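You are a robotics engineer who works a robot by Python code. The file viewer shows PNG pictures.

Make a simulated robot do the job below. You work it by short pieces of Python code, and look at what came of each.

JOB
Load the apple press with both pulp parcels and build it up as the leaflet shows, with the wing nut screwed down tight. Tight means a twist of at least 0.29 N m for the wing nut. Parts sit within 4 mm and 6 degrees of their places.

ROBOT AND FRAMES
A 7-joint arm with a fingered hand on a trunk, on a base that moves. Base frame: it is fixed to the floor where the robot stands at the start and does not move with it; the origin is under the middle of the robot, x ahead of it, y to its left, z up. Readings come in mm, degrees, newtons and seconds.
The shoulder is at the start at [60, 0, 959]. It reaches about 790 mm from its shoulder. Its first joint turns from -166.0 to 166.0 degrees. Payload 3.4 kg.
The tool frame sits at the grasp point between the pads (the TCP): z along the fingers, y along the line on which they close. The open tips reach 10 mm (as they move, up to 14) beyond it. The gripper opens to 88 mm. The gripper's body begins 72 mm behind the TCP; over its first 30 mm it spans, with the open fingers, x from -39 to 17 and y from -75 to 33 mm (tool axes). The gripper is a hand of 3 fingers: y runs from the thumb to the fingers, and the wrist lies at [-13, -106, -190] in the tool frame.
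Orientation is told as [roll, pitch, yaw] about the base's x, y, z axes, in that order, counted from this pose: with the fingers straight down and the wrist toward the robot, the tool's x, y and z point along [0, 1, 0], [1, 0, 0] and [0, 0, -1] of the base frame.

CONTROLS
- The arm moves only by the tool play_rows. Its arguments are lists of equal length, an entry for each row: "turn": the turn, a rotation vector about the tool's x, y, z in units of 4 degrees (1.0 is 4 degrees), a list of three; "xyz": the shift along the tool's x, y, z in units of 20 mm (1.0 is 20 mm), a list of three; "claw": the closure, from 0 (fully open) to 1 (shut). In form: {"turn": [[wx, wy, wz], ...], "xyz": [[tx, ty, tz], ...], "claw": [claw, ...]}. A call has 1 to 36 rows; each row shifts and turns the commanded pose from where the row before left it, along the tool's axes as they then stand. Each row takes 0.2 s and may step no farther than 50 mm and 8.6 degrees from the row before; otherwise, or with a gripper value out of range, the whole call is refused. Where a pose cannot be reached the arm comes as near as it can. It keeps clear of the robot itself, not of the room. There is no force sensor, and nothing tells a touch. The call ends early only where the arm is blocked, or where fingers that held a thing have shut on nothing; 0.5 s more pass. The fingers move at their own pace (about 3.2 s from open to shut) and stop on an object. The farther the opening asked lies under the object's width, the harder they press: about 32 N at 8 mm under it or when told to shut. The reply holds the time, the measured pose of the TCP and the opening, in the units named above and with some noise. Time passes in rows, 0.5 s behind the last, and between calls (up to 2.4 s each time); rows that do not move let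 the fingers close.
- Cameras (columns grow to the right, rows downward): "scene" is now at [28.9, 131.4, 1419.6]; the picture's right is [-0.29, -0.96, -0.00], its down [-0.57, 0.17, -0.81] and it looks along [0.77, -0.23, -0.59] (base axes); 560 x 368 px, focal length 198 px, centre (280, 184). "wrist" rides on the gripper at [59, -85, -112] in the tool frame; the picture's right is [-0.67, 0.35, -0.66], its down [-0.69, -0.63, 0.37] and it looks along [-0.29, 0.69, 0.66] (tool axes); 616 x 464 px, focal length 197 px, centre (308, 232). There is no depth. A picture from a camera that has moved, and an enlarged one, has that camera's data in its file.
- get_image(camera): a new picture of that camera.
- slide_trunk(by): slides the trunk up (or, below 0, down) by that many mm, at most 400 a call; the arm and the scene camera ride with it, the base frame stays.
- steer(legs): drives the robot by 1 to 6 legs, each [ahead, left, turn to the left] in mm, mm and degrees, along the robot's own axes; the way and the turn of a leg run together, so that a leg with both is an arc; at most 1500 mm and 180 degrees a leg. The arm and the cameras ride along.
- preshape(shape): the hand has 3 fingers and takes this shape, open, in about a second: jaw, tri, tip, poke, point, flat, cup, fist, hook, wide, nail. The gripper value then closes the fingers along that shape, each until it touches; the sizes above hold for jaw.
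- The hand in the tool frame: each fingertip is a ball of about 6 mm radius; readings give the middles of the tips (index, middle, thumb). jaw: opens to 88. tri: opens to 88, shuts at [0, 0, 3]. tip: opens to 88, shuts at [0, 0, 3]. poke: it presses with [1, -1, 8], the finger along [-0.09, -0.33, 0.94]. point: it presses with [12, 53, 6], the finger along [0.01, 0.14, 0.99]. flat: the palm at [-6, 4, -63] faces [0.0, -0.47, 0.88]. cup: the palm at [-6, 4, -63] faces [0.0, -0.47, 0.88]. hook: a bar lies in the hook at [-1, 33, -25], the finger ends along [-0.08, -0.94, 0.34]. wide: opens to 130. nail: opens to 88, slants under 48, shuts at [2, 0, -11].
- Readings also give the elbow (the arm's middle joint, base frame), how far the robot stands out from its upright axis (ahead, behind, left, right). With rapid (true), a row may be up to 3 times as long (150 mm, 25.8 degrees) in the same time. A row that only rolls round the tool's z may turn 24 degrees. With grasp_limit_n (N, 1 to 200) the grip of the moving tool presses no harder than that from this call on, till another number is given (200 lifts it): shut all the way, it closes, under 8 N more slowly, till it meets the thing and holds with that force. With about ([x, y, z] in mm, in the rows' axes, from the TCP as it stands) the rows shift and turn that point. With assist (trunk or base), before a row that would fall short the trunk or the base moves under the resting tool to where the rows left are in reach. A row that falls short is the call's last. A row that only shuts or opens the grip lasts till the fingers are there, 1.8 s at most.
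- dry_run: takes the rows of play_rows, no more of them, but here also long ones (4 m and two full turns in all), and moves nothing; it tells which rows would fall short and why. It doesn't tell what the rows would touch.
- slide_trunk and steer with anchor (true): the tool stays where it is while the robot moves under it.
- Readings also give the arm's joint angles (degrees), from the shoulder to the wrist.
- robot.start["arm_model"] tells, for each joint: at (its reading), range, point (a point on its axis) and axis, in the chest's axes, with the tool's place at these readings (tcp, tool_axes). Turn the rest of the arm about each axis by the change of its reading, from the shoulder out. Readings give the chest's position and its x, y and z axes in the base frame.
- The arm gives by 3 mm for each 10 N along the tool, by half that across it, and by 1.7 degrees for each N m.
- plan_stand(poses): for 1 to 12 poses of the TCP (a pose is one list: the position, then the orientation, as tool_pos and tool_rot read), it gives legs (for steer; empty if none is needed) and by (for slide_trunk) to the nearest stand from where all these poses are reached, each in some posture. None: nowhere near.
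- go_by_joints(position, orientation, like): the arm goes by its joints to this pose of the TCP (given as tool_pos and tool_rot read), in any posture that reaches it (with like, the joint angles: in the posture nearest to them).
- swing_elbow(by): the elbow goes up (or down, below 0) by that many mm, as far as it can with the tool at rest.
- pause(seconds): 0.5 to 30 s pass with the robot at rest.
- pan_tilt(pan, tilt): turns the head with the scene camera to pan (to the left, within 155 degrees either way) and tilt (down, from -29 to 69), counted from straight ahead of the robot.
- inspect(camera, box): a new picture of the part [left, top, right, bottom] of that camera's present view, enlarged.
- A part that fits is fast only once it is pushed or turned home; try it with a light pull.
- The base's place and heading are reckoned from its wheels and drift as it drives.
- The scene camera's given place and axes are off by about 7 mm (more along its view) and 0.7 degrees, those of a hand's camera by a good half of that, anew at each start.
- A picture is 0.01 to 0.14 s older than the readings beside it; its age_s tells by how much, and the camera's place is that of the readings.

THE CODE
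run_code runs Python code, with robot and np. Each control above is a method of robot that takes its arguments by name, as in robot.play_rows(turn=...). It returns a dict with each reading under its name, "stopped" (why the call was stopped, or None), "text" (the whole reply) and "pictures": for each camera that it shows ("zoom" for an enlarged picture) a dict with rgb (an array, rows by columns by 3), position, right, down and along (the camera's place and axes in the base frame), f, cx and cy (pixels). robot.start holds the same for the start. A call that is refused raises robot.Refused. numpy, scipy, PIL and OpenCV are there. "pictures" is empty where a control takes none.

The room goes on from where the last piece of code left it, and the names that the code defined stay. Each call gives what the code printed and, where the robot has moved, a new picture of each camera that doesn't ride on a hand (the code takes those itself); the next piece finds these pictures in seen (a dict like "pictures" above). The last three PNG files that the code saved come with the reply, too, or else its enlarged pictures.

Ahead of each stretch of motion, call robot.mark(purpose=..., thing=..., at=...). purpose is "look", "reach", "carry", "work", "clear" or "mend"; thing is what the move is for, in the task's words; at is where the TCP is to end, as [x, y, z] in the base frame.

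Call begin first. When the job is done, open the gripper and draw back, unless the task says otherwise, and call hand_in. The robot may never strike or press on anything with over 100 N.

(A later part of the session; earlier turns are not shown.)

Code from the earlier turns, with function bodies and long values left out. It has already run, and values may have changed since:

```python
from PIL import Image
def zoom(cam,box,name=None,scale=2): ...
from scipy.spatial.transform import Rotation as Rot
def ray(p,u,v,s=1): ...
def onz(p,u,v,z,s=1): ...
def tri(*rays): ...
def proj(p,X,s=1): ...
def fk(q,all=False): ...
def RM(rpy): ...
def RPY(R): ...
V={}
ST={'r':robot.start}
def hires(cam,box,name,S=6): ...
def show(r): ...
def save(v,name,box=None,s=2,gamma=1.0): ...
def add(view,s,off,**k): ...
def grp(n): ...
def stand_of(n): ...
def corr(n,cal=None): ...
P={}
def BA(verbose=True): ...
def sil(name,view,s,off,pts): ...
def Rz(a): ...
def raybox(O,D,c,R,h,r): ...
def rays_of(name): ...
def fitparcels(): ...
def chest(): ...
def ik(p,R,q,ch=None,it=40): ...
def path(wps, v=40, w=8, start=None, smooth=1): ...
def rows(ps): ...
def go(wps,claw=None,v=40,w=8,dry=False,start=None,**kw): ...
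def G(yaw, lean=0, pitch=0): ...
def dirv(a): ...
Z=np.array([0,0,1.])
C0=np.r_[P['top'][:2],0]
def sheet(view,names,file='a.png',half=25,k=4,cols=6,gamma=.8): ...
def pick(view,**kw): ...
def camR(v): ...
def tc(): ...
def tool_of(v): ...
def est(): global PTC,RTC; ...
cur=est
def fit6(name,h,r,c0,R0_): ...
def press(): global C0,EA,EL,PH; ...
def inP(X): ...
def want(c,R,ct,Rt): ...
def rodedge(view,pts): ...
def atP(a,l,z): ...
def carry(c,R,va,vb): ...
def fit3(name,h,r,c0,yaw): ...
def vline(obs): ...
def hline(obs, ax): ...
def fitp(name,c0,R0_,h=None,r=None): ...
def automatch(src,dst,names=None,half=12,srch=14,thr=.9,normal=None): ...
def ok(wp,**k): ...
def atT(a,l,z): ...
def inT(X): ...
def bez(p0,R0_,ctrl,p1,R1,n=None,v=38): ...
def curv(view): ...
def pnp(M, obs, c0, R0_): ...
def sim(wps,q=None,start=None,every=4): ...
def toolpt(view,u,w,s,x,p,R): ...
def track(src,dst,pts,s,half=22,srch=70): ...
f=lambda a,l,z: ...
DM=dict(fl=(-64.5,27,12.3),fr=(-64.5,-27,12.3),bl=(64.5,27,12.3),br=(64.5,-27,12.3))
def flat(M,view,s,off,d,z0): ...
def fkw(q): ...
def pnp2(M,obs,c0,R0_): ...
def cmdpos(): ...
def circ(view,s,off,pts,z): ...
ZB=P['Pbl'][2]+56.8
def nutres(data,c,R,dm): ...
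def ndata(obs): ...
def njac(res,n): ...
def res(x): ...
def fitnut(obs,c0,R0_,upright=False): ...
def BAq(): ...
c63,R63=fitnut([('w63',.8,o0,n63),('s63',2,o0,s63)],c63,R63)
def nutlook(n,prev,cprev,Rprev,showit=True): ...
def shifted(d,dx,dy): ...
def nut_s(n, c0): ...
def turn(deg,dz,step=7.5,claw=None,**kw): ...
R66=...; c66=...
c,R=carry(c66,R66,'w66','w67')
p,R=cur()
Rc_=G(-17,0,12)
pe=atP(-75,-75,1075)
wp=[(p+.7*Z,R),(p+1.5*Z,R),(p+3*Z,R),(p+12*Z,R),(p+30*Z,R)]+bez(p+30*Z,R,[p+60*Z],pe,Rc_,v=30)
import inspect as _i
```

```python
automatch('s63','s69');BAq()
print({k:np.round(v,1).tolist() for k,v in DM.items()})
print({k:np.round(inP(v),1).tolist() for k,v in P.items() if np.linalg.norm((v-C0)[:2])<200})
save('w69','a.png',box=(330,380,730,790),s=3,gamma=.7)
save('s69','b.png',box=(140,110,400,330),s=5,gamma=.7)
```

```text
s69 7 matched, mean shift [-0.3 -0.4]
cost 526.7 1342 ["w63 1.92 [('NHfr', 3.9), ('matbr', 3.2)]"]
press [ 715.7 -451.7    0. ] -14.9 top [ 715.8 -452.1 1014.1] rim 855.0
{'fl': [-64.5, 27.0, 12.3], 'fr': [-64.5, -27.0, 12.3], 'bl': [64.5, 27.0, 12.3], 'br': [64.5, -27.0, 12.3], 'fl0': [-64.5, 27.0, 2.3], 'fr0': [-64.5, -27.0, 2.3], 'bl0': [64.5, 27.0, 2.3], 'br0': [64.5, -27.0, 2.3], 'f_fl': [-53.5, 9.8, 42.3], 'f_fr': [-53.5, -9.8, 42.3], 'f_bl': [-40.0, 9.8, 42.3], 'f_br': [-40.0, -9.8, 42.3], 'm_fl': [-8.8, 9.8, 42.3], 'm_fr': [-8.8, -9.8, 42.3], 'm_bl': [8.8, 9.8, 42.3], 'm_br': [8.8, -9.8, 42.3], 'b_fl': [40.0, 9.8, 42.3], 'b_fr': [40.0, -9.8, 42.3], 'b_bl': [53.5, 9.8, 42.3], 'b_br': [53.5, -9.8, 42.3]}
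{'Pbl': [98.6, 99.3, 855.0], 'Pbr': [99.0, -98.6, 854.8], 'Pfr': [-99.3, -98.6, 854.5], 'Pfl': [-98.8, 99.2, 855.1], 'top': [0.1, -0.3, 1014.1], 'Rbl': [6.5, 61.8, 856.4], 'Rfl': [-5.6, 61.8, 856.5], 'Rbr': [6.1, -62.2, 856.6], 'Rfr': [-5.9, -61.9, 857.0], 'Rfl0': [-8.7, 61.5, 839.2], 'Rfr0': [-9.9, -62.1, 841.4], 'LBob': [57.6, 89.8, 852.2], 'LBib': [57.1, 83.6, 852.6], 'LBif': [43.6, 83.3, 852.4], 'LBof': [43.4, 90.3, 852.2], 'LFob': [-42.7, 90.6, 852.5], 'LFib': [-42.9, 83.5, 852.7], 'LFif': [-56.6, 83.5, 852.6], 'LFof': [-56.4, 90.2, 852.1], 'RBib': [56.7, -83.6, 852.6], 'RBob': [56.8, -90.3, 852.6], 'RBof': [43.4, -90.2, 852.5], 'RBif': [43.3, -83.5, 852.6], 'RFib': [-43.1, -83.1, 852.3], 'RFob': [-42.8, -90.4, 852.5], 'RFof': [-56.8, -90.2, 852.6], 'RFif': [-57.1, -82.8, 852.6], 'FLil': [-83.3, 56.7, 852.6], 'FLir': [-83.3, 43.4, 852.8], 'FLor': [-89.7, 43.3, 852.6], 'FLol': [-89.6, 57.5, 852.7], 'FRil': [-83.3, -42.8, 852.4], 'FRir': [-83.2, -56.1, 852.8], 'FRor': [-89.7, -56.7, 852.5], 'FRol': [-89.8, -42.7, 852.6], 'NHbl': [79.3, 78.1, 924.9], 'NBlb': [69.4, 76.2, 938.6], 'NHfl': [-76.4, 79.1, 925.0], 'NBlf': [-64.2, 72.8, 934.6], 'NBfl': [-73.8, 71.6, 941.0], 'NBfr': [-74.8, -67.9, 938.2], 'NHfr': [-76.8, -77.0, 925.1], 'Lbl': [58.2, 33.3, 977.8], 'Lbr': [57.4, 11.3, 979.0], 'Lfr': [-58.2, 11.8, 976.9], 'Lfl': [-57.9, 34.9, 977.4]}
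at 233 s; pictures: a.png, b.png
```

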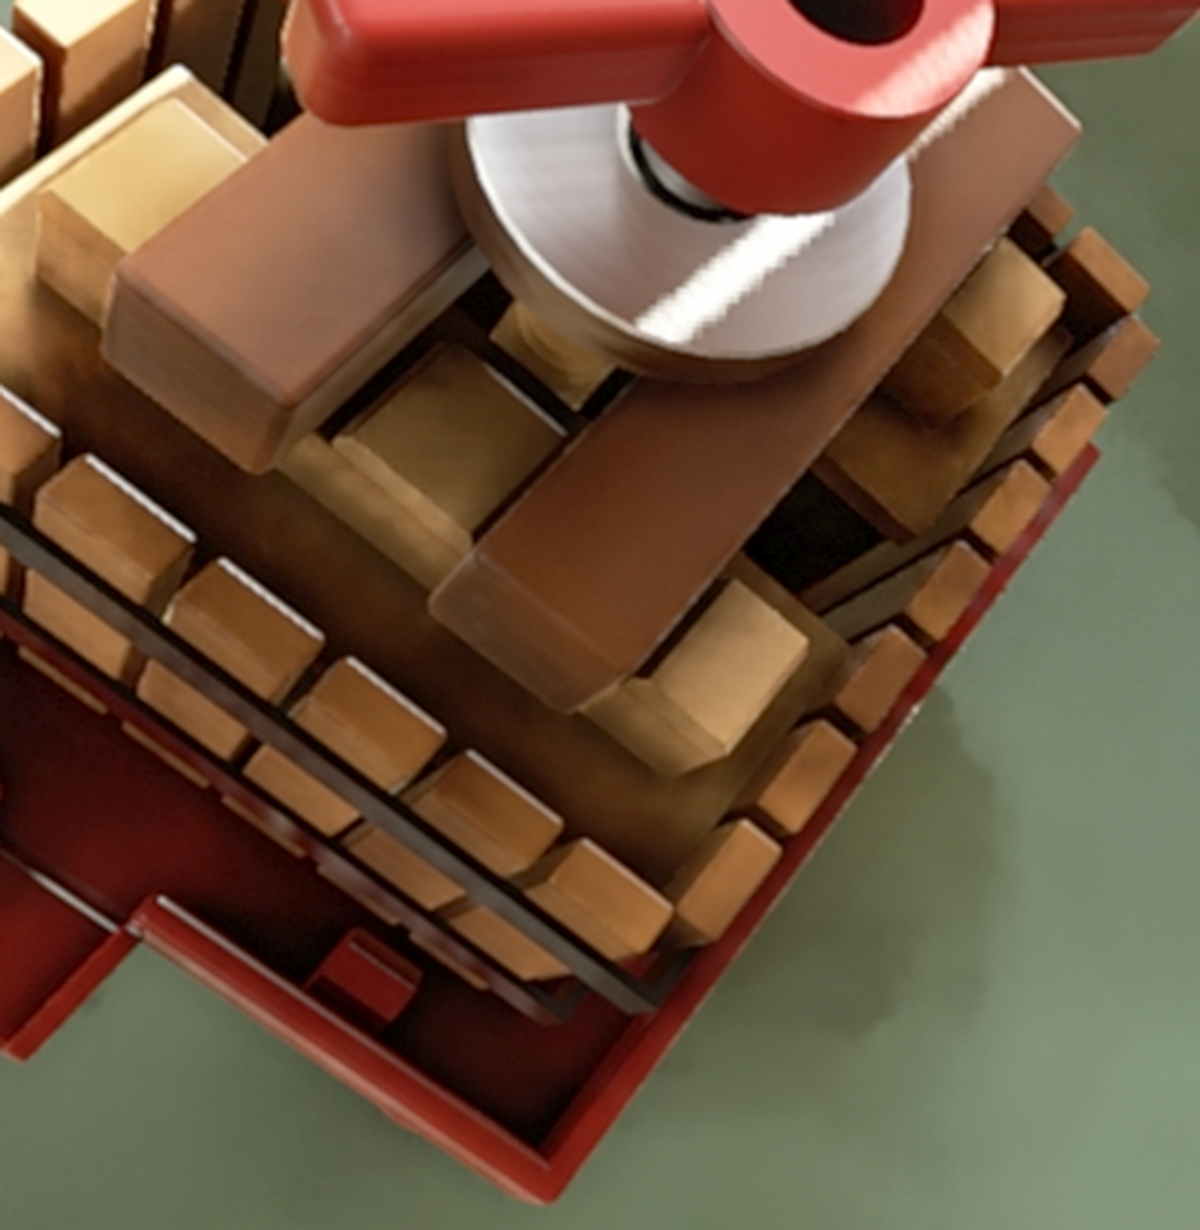

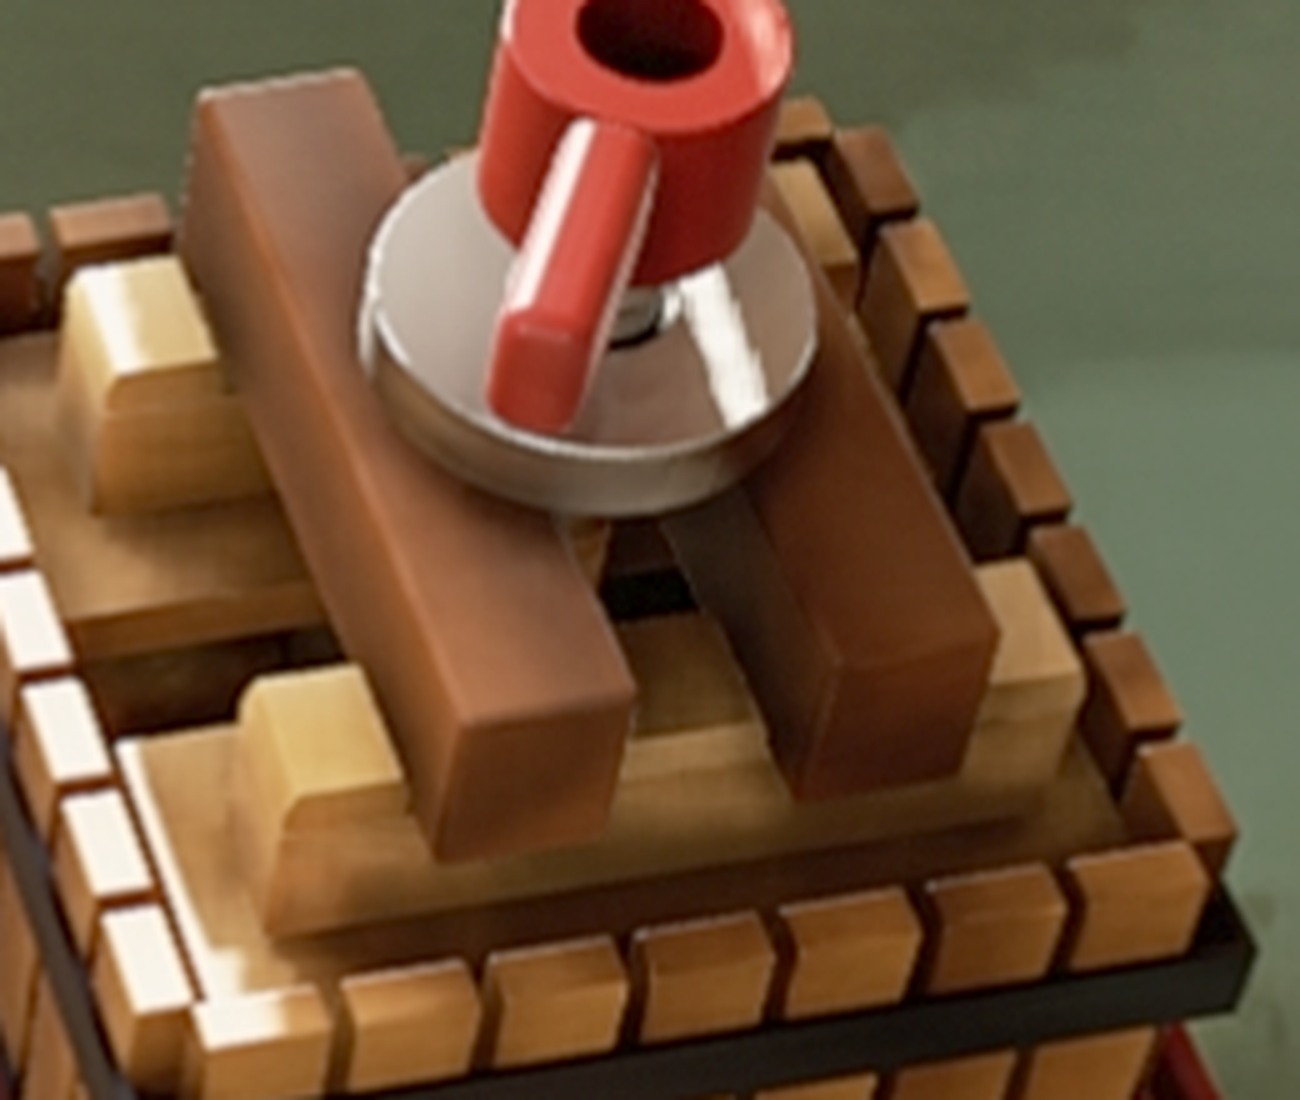

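```python
v=corr('w69')
im=Image.fromarray((255*(v['rgb']/255.)**.7).astype(np.uint8)).crop((130,440,560,800)).resize((1290,1080),Image.LANCZOS)
from PIL import ImageDraw
d=ImageDraw.Draw(im)
for n in ['Pfl','Pfr','NHfl','NHfr','FLil','FLir','FLor','FLol','FRil','FRir','FRor','FRol','Lfl','Lfr']:
    u,w=(proj(v,P[n])[0]-[130,440])*3;d.ellipse([u-3,w-3,u+3,w+3],outline='cyan');d.text((u+5,w),n,fill='cyan');print(n,round(u),round(w))
im.save('a.png')
flat(DM,'s69',5,(140,110),dict(f_fl=(256,679),f_fr=(301,795),f_bl=(360,664),f_br=(402,780),b_bl=(1028,560),b_br=(1078,672),fl=(117,745)),ZB)
```

```text
Pfl 42 267
Pfr 1148 1030
NHfl 253 89
NHfr 1253 835
FLil 413 391
FLir 491 445
FLor 457 476
FLol 372 416
FRil 946 769
FRir 1010 813
FRor 987 847
FRol 919 800
Lfl 717 93
Lfr 888 237
c [ 677.7 -444.8] T [ 781.2 -216.3  911.7] P [-38.6  -3.1 911.7] yaw -105.2 [0.5 0.2 0.7 0.4 0.4 0.5 0.7]
at 233 s; pictures: a.png
```

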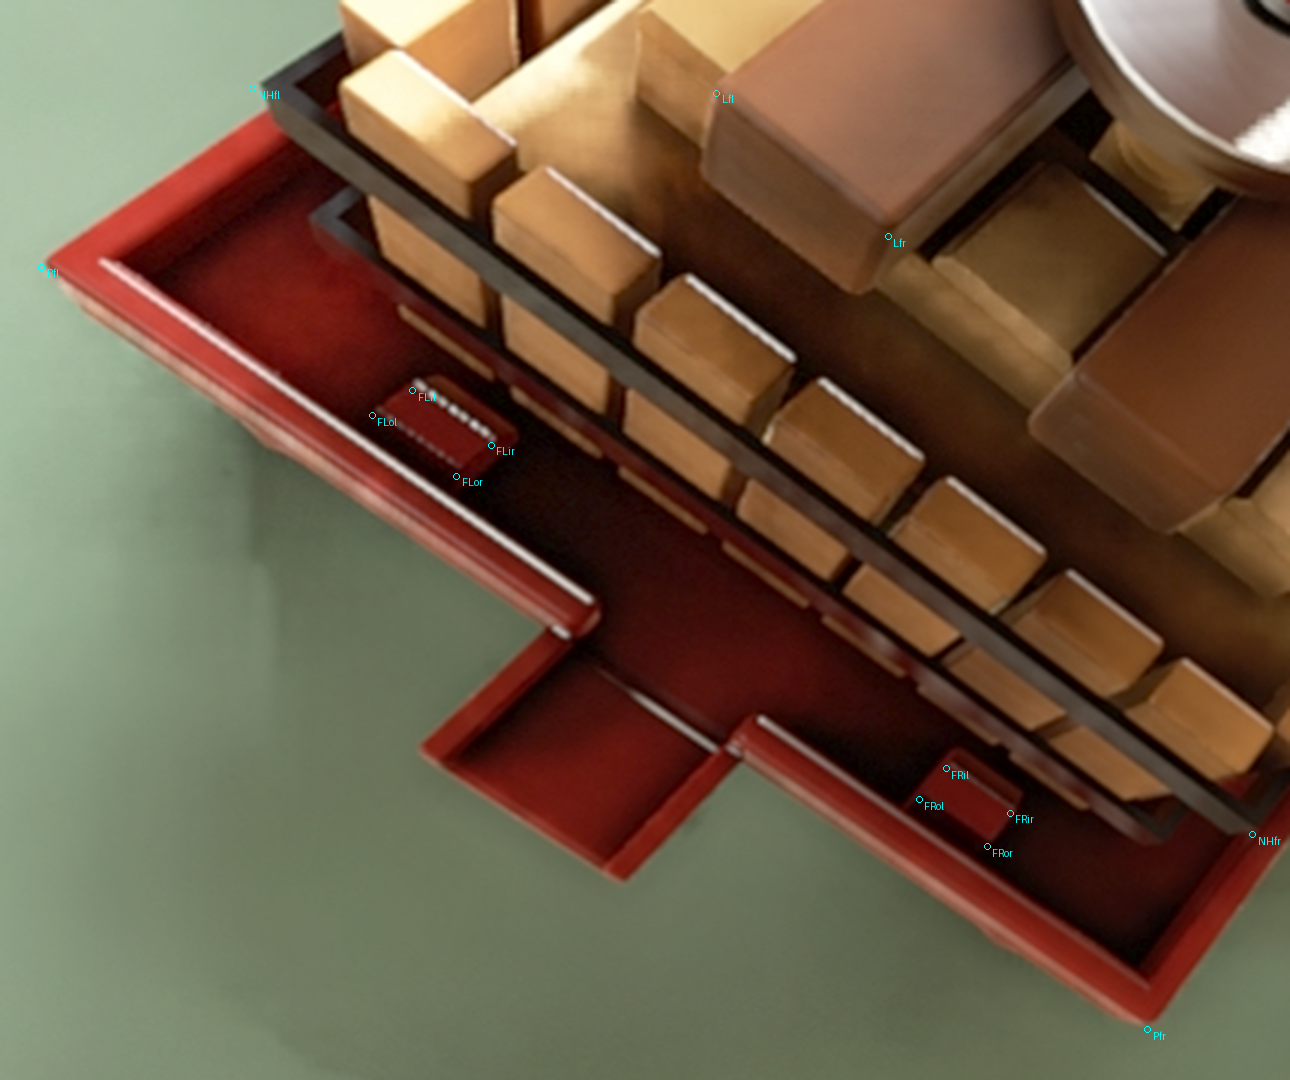

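```python
add('w69',3,(130,440),Pfl=(46,261),Pfr=(1153,1024),NHfl=(259,84),NHfr=(1256,832),FLil=(417,385),FLir=(495,439),FLor=(461,470),FLol=(376,410),FRil=(950,763),FRir=(1014,807),FRor=(991,841),FRol=(923,794))
BAq()
flat(DM,'w69',3,(330,380),dict(f_fl=(180,99),f_fr=(49,190),f_bl=(246,157),m_fl=(452,343),m_fr=(352,437),m_br=(470,533),b_fl=(737,582),b_fr=(655,678),b_bl=(808,638),b_br=(730,749),fl=(180,64)),ZB)
flat(DM,'w69',3,(330,380),dict(b_fl=(1005,240),b_fr=(940,315),b_bl=(1064,298),b_br=(1003,372),br=(915,538)),ZB)
```

```text
cost 529.2 1366 ["w63 1.95 [('NHfr', 4.1), ('matbr', 3.2)]"]
press [ 715.8 -451.8    0. ] -14.9 top [ 715.9 -452.1 1014.1] rim 854.9
c [ 678.6 -443.6] T [ 781.7 -214.9  911.7] P [-38.1  -1.7 911.7] yaw -105.0 [0.7 0.3 3.1 0.8 0.4 0.9 0.8 0.8 0.5 1.6 0.8]
c [ 754.7 -462. ] T [ 859.8 -209.2  911.7] P [ 40.2   0.1 911.7] yaw -105.5 [0.3 0.3 0.3 0.3 0.4]
at 233 s; pictures: none, as the robot has not moved
```

```python
dw=dict(f_fl=(180,99),f_fr=(49,190),m_fl=(452,343),m_fr=(352,437),m_br=(470,533),b_fl=(737,582),b_fr=(655,678),b_bl=(808,638),b_br=(730,742),fl=(180,64))
ds=dict(f_fl=(256,679),f_fr=(301,795),f_bl=(360,664),f_br=(402,780),b_bl=(1028,560),b_br=(1078,672),fl=(117,745))
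for dz in (-1,0,1,2):
    print(dz)
    flat(DM,'w69',3,(330,380),dw,ZB+dz);flat(DM,'s69',5,(140,110),ds,ZB+dz)
    flat(DM,'w69',3,(330,380),dict(b_fl=(1005,240),b_fr=(940,315),b_bl=(1064,298),b_br=(1003,372),br=(915,538)),ZB+dz)
    flat(DM,'s69',5,(140,110),dict(f_fl=(77,268),f_fr=(114,378),f_bl=(179,256),f_br=(218,362),b_bl=(813,160),b_br=(855,259)),ZB+dz)
```

```text
-1
c [ 678.9 -443.9] T [ 782.1 -215.1  910.7] P [-37.7  -1.9 910.7] yaw -104.9 [0.6 0.7 1.  0.7 0.7 0.7 0.7 0.4 0.9 1.2]
c [ 678.4 -445.4] T [ 782.1 -216.7  910.7] P [-37.8  -3.5 910.7] yaw -105.2 [0.5 0.2 0.7 0.4 0.5 0.4 0.8]
c [ 755.3 -462.3] T [ 860.5 -209.3  910.7] P [ 40.9  -0.1 910.7] yaw -105.5 [0.3 0.4 0.4 0.3 0.6]
c [ 754.4 -463.2] T [ 859.9 -210.4  910.7] P [ 40.2  -1.1 910.7] yaw -104.8 [1.2 1.5 0.8 0.9 1.  0.2]
0
c [ 678.5 -443.8] T [ 781.7 -215.2  911.7] P [-38.1  -1.9 911.7] yaw -104.9 [0.6 0.5 1.  0.6 0.7 0.6 0.6 0.3 0.7 1. ]
c [ 677.8 -444.8] T [ 781.3 -216.3  911.7] P [-38.6  -3.1 911.7] yaw -105.2 [0.5 0.2 0.7 0.4 0.4 0.5 0.7]
c [ 754.7 -462. ] T [ 859.8 -209.2  911.7] P [ 40.2   0.1 911.7] yaw -105.5 [0.3 0.3 0.3 0.3 0.4]
c [ 753.6 -462.6] T [ 858.9 -210.   911.7] P [ 39.3  -0.7 911.7] yaw -104.8 [1.1 1.4 0.8 0.9 0.9 0.3]
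1
c [ 678.1 -443.8] T [ 781.3 -215.2  912.7] P [-38.5  -2.  912.7] yaw -104.9 [0.6 0.3 1.  0.6 0.6 0.5 0.5 0.2 0.5 0.8]
c [ 677.1 -444.2] T [ 780.5 -216.   912.7] P [-39.4  -2.7 912.7] yaw -105.2 [0.5 0.2 0.7 0.4 0.3 0.5 0.6]
c [ 754.  -461.7] T [ 859.1 -209.1  912.7] P [ 39.4   0.2 912.7] yaw -105.4 [0.2 0.3 0.3 0.3 0.3]
c [ 752.8 -461.9] T [ 858.  -209.7  912.7] P [ 38.3  -0.3 912.7] yaw -104.8 [1.1 1.3 0.9 0.9 0.7 0.4]
2
c [ 677.7 -443.7] T [ 780.9 -215.3  913.7] P [-38.9  -2.  913.7] yaw -104.9 [0.7 0.2 1.  0.5 0.6 0.4 0.5 0.3 0.3 0.5]
c [ 676.4 -443.6] T [ 779.7 -215.6  913.7] P [-40.2  -2.3 913.7] yaw -105.2 [0.5 0.2 0.7 0.4 0.2 0.6 0.6]
c [ 753.4 -461.4] T [ 858.3 -209.   913.7] P [ 38.7   0.4 913.7] yaw -105.4 [0.1 0.3 0.2 0.3 0.2]
c [ 752.  -461.3] T [ 857.  -209.3  913.7] P [ 37.4   0.1 913.7] yaw -104.8 [1.  1.3 0.9 0.9 0.6 0.5]
at 233 s; pictures: none, as the robot has not moved
```

```python
def tips():
    p,R=cur();return p+np.array(ST['r']['fingertips'])@R.T
def ov(name,file,box,s,pts,gamma=.7,rad=6):
    v=corr(name);im=Image.fromarray((255*(v['rgb']/255.)**gamma).astype(np.uint8)).crop(box);im=im.resize((int(im.width*s),int(im.height*s)),Image.LANCZOS);d=ImageDraw.Draw(im)
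    for X in pts:
        u,w=(proj(v,X)[0]-box[:2])*s;rr=rad*v['f']/((X-v['position'])@v['along'])*s;d.ellipse([u-rr,w-rr,u+rr,w+rr],outline='cyan');d.ellipse([u-1,w-1,u+1,w+1],outline='cyan')
    im.save(file)
T=tips();print([inP(t) for t in T])
print('tool by corrected wrist cam',inP(tool_of(corr('w69'))[0]),'cur',inP(cur()[0]),'cmd',inP(cmdpos()))
ov('s69','a.png',(350,0,550,150),5,T);ov('w69','b.png',(680,430,980,760),3,T)
```

```text
[array([ -21.3,  -67.3, 1060.3]), array([ -73.4,  -86.1, 1115.6]), array([ -37.7,  -63.8, 1082.2])]
tool by corrected wrist cam [ -74.8  -76.8 1071.9] cur [ -76.4  -77.5 1070.8] cmd [ -76.7  -76.2 1069.4]
at 233 s; pictures: scene, a.png, b.png
```

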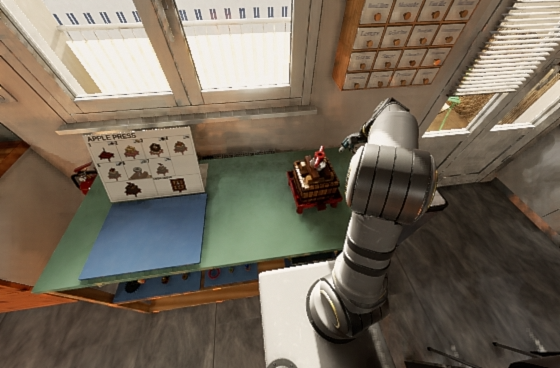

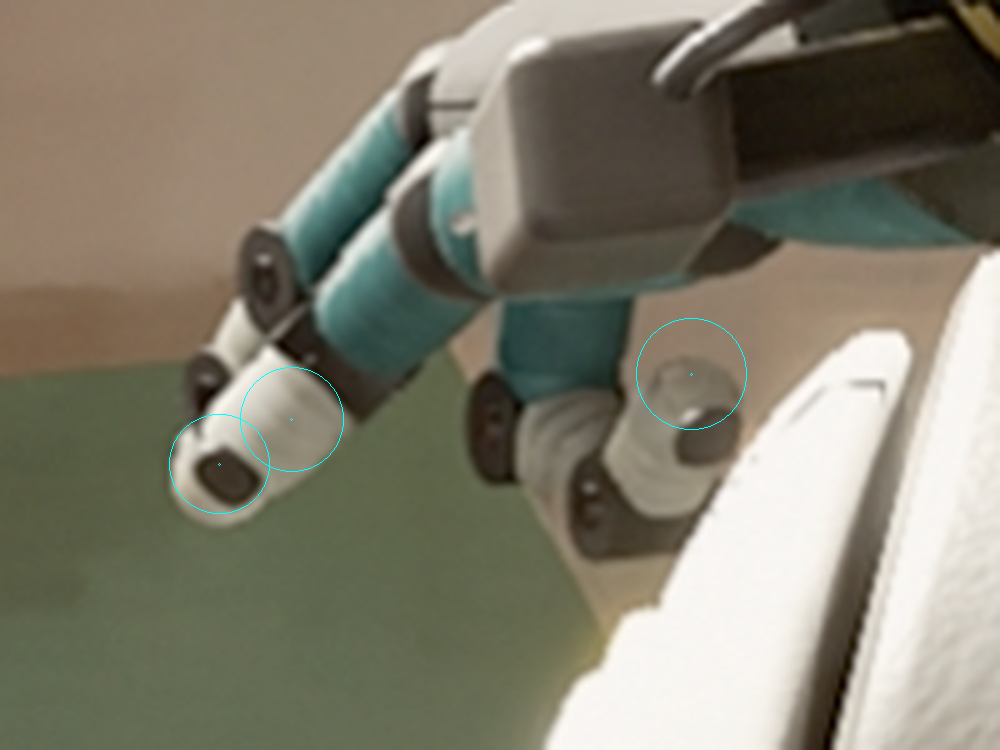

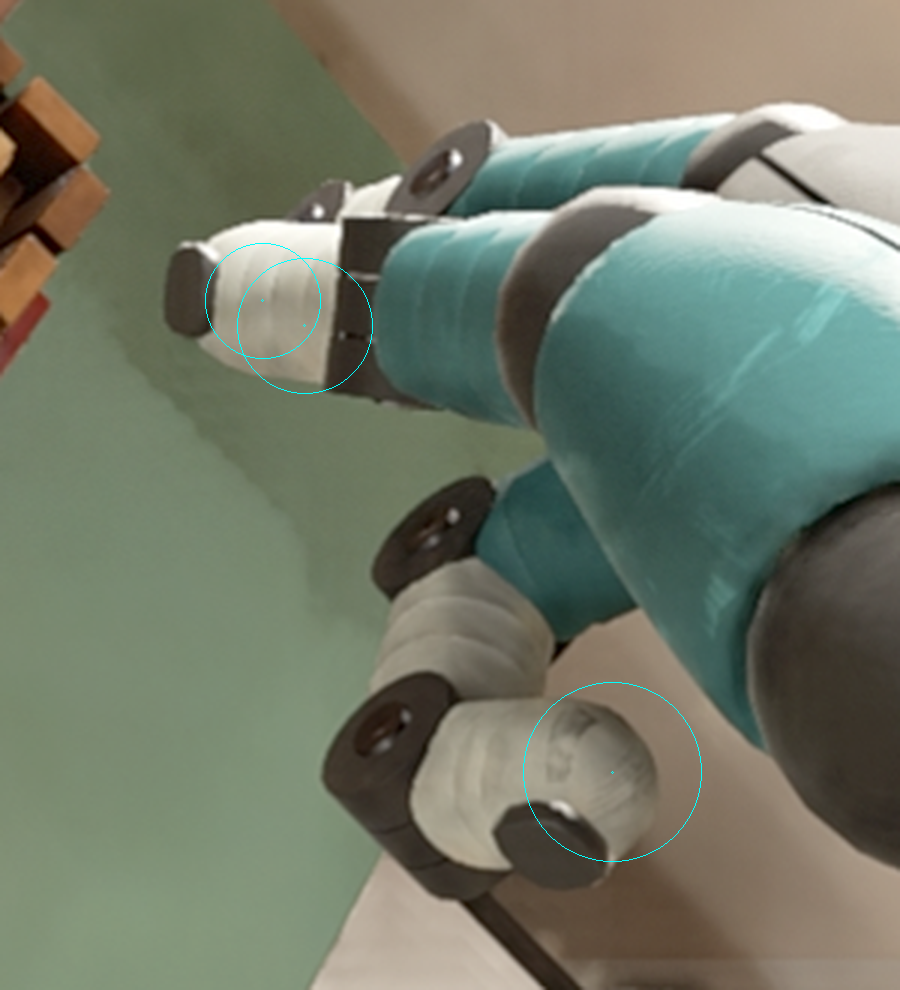

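```python
TI=np.array([12.5,55.6,-0.9]);Rn=G(-17,0,12)
p1=atP(-38.5,-68.5,951)-Rn@TI
p,R=cur()
wp=[(p1+40*Z,Rn,35),(p1+12*Z,Rn,15),(p1,Rn,6)]
robot.mark(purpose='mend',thing='near pressing board',at=p1.tolist())
if ok(wp): go(wp,claw=0)
print([inP(t) for t in tips()],'cmd',inP(cmdpos()+Rn@TI))
hires('scene',[275,135,368,220],'s70',6);hires('wrist',[60,40,410,400],'w70',3)
ov('s70','a.png',(140,110,500,400),3,tips());ov('w70','b.png',(0,0,1050,1080),1,tips())
```

```text
7 every row is in reach
stopped: None | t 235.2 pos [604.9, -502.9, 959.7] rot [-0.1, 12.1, -16.9] w 0.0 
 q [-6.2, 21.3, -40.0, 114.4, 47.8, 35.7, -66.5] base [239.3, -211.8, -17.7] chest [234.0, -211.3, 1107.5] tips [[11.8, 53.1, 0.1], [-8.1, -6.0, -47.8], [14.7, 25.7, -23.4]]
err [-0.3  1.2 -2.2] [-0.   0.1  0.1]
[array([-41.8, -67.9, 948.3]), array([ -90.2,  -86.1, 1007.5]), array([-63.5, -64.2, 977. ])] cmd [-39.1 -67.8 949.6]
at 235 s; pictures: scene, a.png, b.png
```

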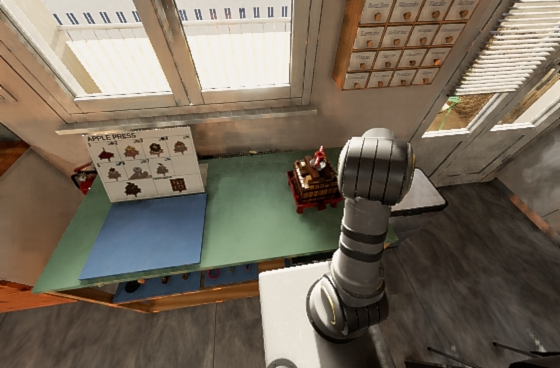

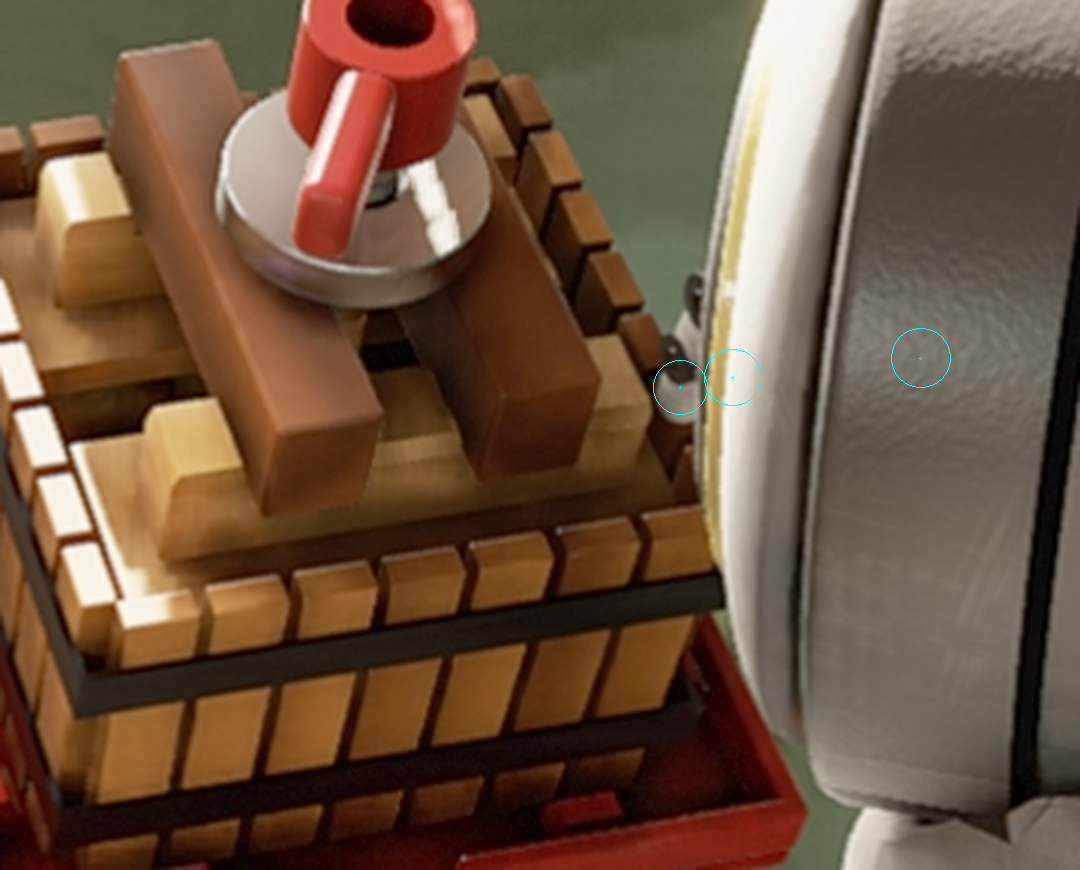

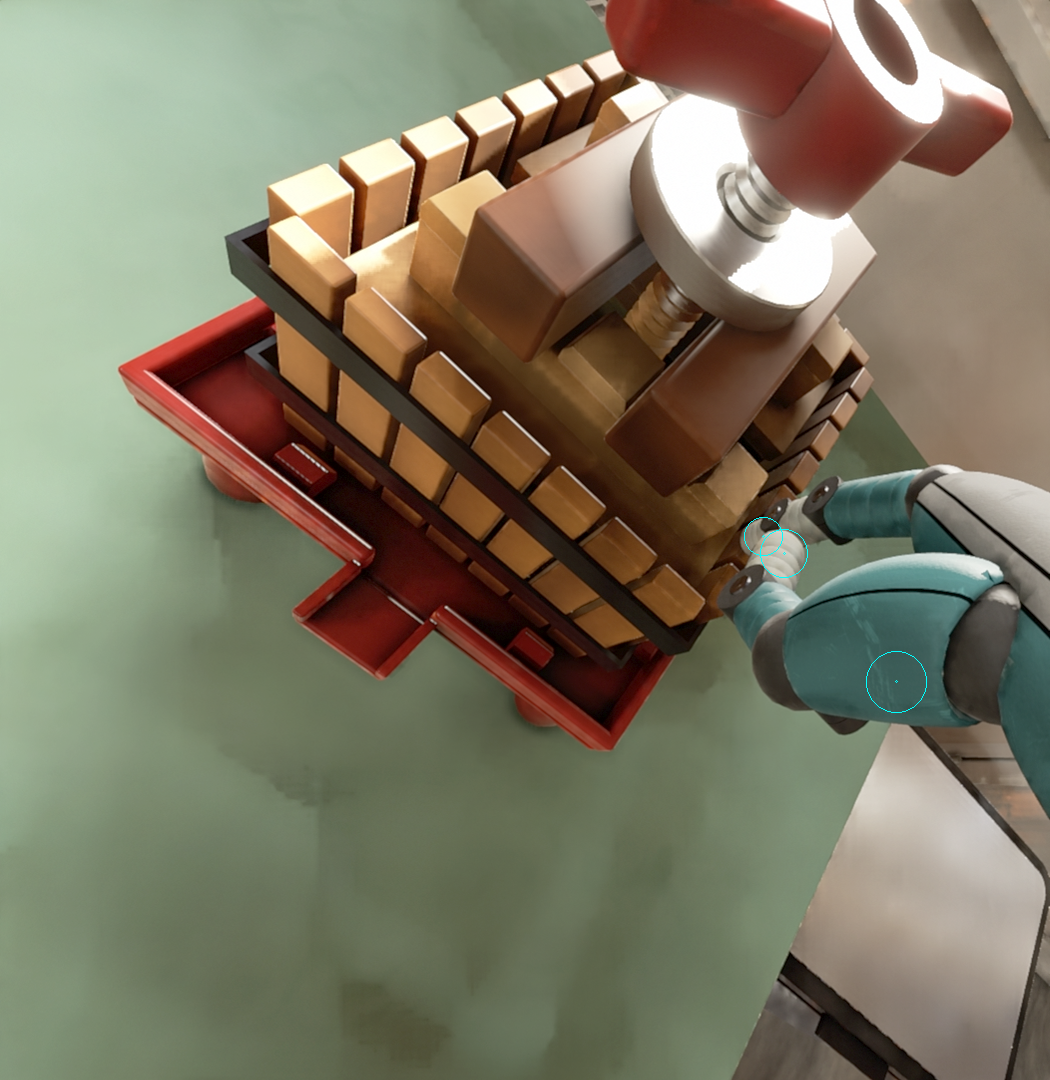

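```python
show(robot.get_image(camera='wrist'))
hires('wrist',[250,160,360,270],'w70z',6);save('w70z','a.png',s=1.7,gamma=.7)
hires('scene',[275,135,368,220],'s70',6);save('s70','b.png',box=(300,180,400,280),s=8,gamma=.7)
print([inP(t) for t in tips()])
```

```text
Traceback (most recent call last):
  File "code115", line 1, in <module>
    show(robot.get_image(camera='wrist'))
    ~~~~^^^^^^^^^^^^^^^^^^^^^^^^^^^^^^^^^
  File "code8", line 4, in show
    print('stopped:',r['stopped'],'| t',r['time_s'],'pos',r['tool_pos'],'rot',r['tool_rot'],'w',r['gripper_width'],'\n q',r['joint angles'],'base',r['robot x, y, heading'],'chest',r['chest position'],'tips',r['fingertips'])
                                        ~^^^^^^^^^^
KeyError: 'time_s'
at 235 s; pictures: none, as the robot has not moved
```

```python
ST['r']=dict(V['w70']['st'])
hires('wrist',[250,160,360,270],'wz',6);save('wz','a.png',s=1.7,gamma=.7)
save('s70','b.png',box=(300,180,400,280),s=8,gamma=.7)
print([inP(t) for t in tips()])
```

```text
[array([-41.8, -67.9, 948.3]), array([ -90.2,  -86.1, 1007.5]), array([-63.5, -64.2, 977. ])]
at 235 s; pictures: a.png, b.png
```

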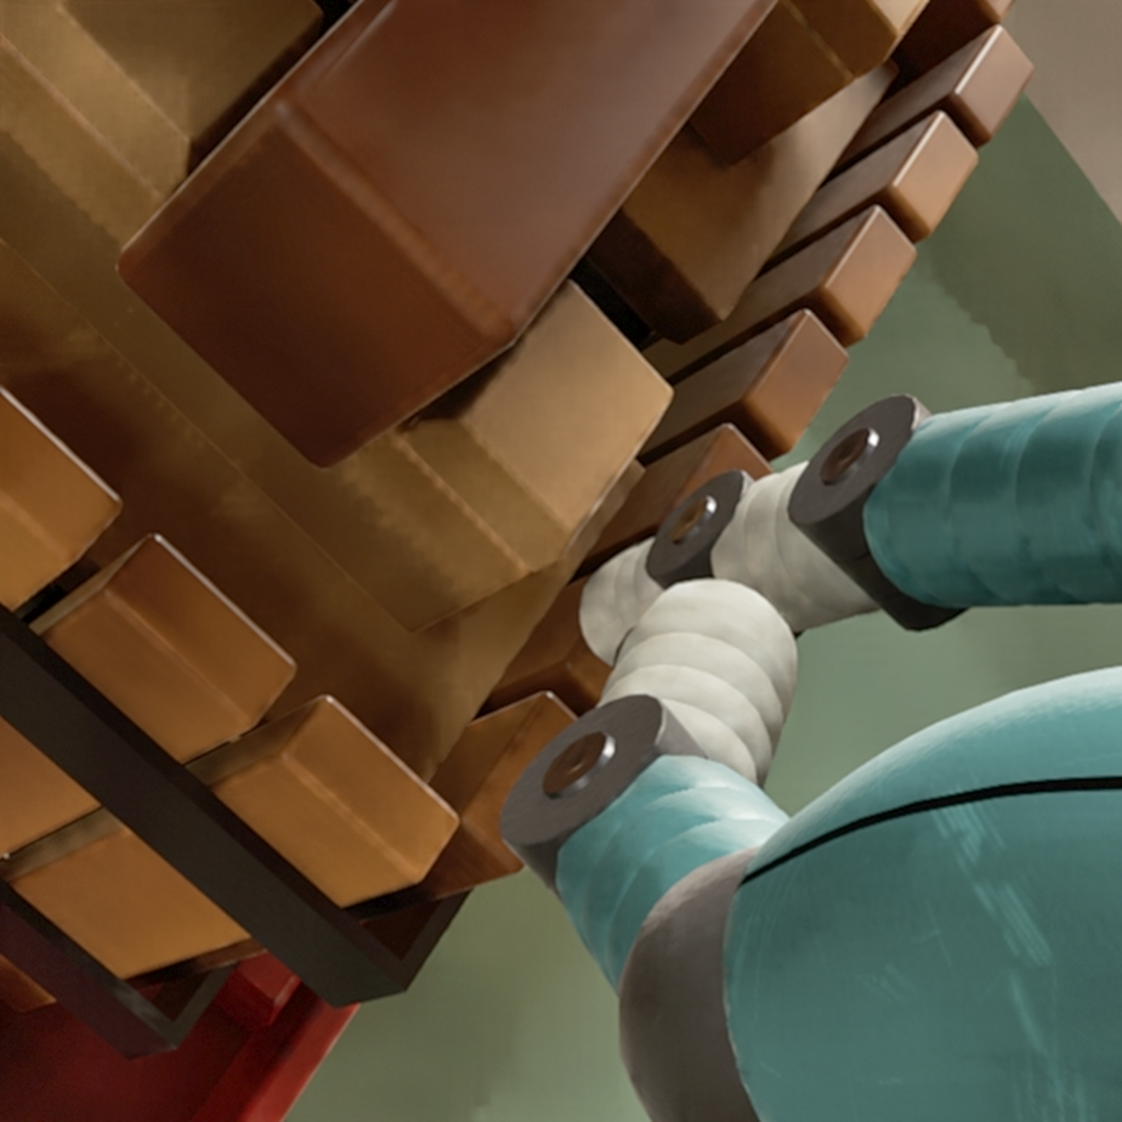

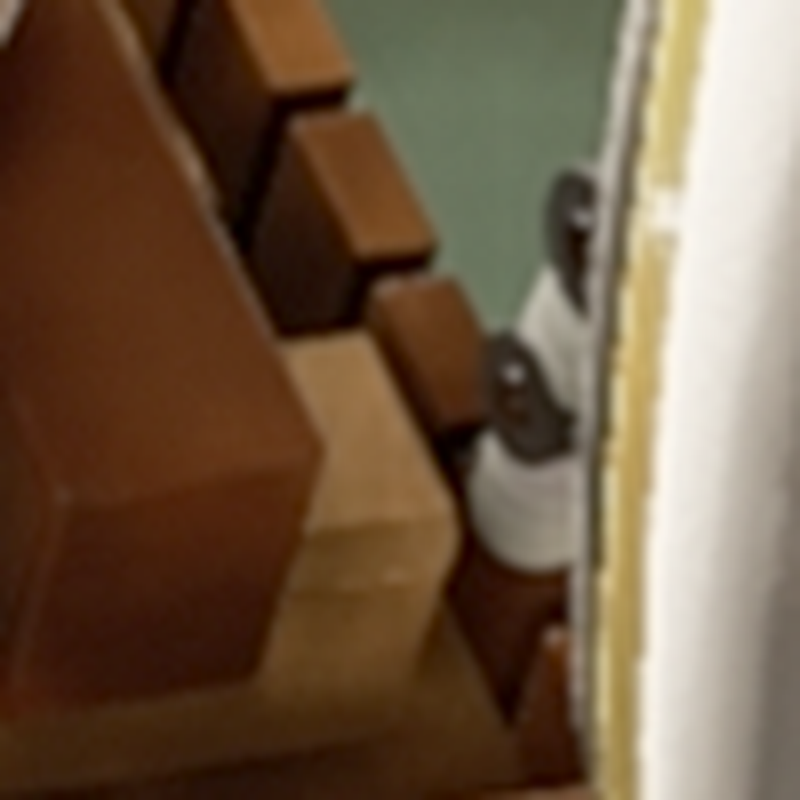

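```python
automatch('s69','s70');BAq()
def t2(w,s,vw='wz',vs='s70'):
    x,e=tri(ray(corr(vw),w[0]/1.7,w[1]/1.7),ray(corr(vs),s[0]/8+300,s[1]/8+180));print(inP(x),e);return inP(x)
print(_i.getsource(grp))
A=t2((672,390),(366,329));B=t2((567,535),(450,510));Cc=t2((640,612),(535,505))
```

```text
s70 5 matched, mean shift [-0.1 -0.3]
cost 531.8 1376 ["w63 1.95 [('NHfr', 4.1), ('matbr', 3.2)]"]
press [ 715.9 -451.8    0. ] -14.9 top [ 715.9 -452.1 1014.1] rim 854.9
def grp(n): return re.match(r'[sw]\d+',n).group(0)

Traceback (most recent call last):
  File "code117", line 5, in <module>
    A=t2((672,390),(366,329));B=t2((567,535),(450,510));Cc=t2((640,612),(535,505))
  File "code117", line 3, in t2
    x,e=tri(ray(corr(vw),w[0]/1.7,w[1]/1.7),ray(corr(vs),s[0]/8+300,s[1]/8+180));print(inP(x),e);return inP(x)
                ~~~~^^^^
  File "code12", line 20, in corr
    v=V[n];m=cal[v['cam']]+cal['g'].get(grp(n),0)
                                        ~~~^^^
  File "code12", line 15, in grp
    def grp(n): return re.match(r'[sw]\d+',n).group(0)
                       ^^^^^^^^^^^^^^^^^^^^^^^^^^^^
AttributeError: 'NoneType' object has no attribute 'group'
at 235 s; pictures: none, as the robot has not moved
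```

```python
V['w70z']=V.pop('wz')
A=t2((672,390),(366,329),'w70z');B=t2((567,535),(450,510),'w70z');Cc=t2((640,612),(535,505),'w70z')
```

```text
[-32.6 -54.3 959.1] [0.1, 0.1]
[-52.1 -54.2 958.6] [0.1, 0.1]
[-44.2 -67.2 947.7] [0.4, 0.4]
at 235 s; pictures: none, as the robot has not moved
```

```python
p,R=cur();p1=p+8*EL+1*Z+1*EA
robot.mark(purpose='mend',thing='near pressing board',at=p1.tolist())
go([(p1,R,2.1)],claw=0)
print([inP(t) for t in tips()])
hires('scene',[275,135,368,220],'s71',6);hires('wrist',[250,160,360,270],'w71z',6);hires('wrist',[60,40,410,400],'w71',3)
automatch('s70','s71')
F=lambda u,w:(u/5+140,w/5+110)
TP=dict(nb_tooth=F(270,720),nb_corner=F(140,750),fb_tooth=F(100,320),Lblk=F(540,740),Lblk_far=F(280,100),Rblk=F(880,700),basket=F(400,990))
track('s70','s71',TP,1,half=10,srch=12)
save('w71z','a.png',s=1.5,gamma=.7);save('s71','b.png',box=(140,110,400,330),s=4,gamma=.7)
```

```text
stopped: None | t 236.6 pos [606.0, -496.3, 960.6] rot [0.0, 12.0, -17.0] w 80.4 
 q [-7.6, 20.4, -40.2, 115.2, 46.9, 35.0, -65.0] base [239.3, -211.8, -17.7] chest [233.8, -211.5, 1107.5] tips [[11.1, 52.9, 0.4], [-8.1, -6.0, -47.8], [14.7, 25.7, -23.4]]
err [-1.8 -1.1  0.4] [ 0.  -0.1 -0.1]
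[array([-42.5, -62.2, 949.5]), array([ -90.8,  -79.6, 1008.9]), array([-64. , -57.8, 978.5])]
s71 5 matched, mean shift [-0.2 -0.1]
[('nb_tooth', 0, 0, 0.99), ('nb_corner', 0, 0, 0.99), ('fb_tooth', 0, 0, 1.0), ('Lblk', -1, 0, 1.0), ('Lblk_far', 0, 0, 1.0), ('Rblk', 4, -1, 0.94), ('basket', 0, 0, 1.0)]
at 237 s; pictures: scene, a.png, b.png
```

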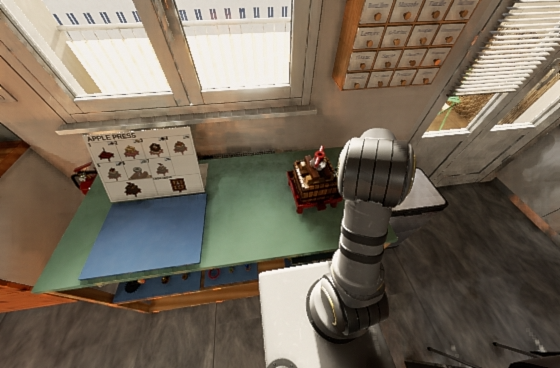

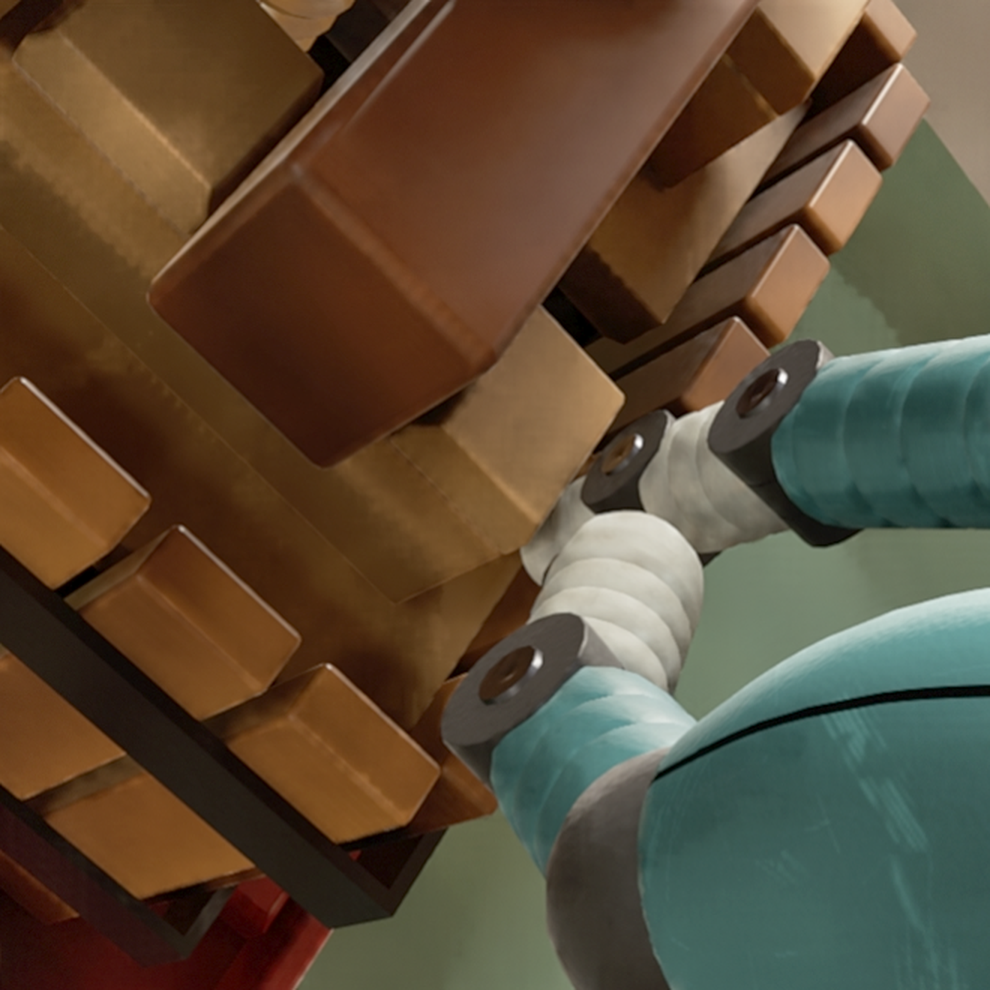

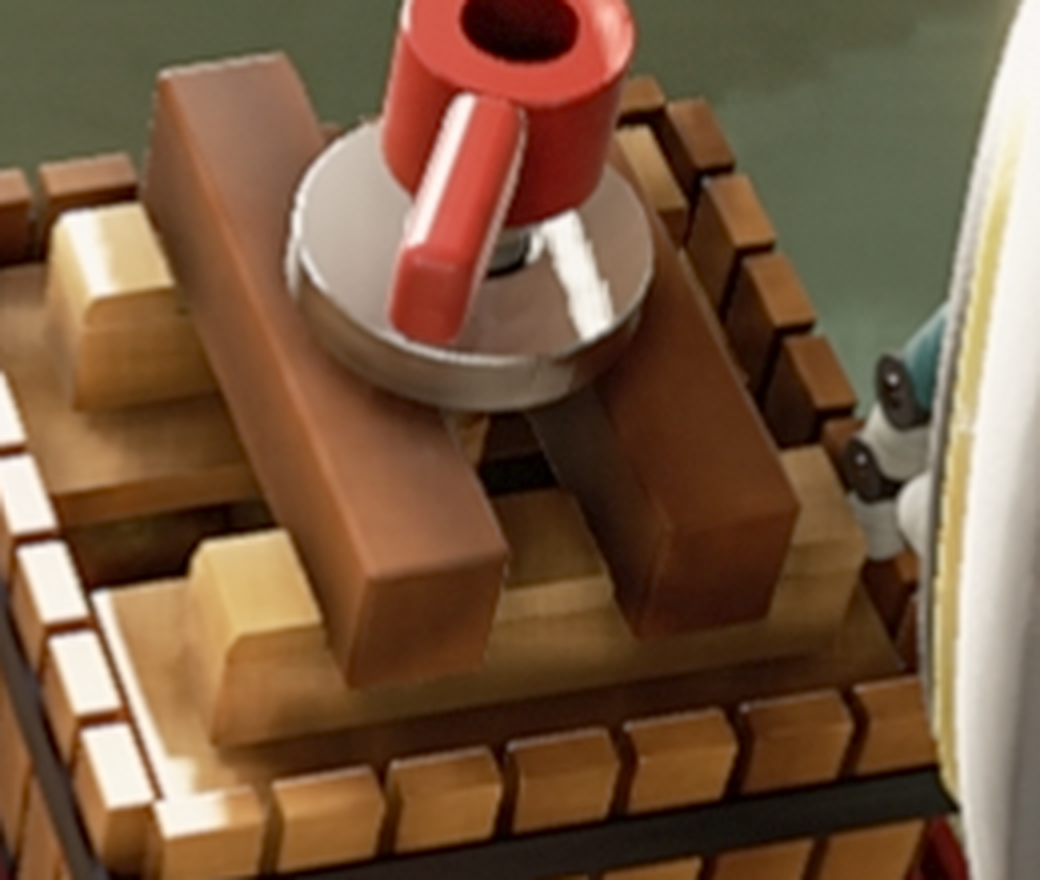

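```python
p,R=cur();print('cmd-cur',inP(cmdpos())-inP(p));p1=p+3.5*EL+1*EA
robot.mark(purpose='mend',thing='near pressing board',at=p1.tolist())
go([(p1,R,1.3)],claw=0)
print([inP(t) for t in tips()])
hires('scene',[275,135,368,220],'s72',6);hires('wrist',[250,160,360,270],'w72z',6);hires('wrist',[60,40,410,400],'w72',3)
automatch('s71','s72')
TP['Rblk']=F(990,640)
track('s70','s72',TP,1,half=10,srch=12)
save('w72z','a.png',s=1.5,gamma=.7);save('s72','b.png',box=(140,110,400,330),s=4,gamma=.7)
```

```text
cmd-cur [1.3 0.9 0.4]
stopped: None | t 237.6 pos [609.8, -493.8, 962.0] rot [0.0, 12.1, -17.1] w 80.4 
 q [-8.4, 20.3, -40.3, 115.2, 46.3, 34.8, -63.7] base [239.3, -211.8, -17.7] chest [233.7, -211.6, 1107.5] tips [[11.1, 52.2, 0.4], [-8.1, -6.0, -47.8], [14.7, 25.7, -23.4]]
err [1.9 0.1 0.9] [ 0.   0.1 -0.1]
[array([-40.3, -58.2, 950.4]), array([ -87.9,  -75.6, 1009.8]), array([-61.1, -53.8, 979.3])]
s72 5 matched, mean shift [0. 0.]
[('nb_tooth', -5, 0, 0.98), ('nb_corner', -1, 0, 0.89), ('fb_tooth', -1, 0, 0.99), ('Lblk', -7, 0, 1.0), ('Lblk_far', 1, -1, 0.99), ('Rblk', -5, 0, 0.89), ('basket', 0, 0, 0.99)]
at 238 s; pictures: scene, a.png, b.png
```

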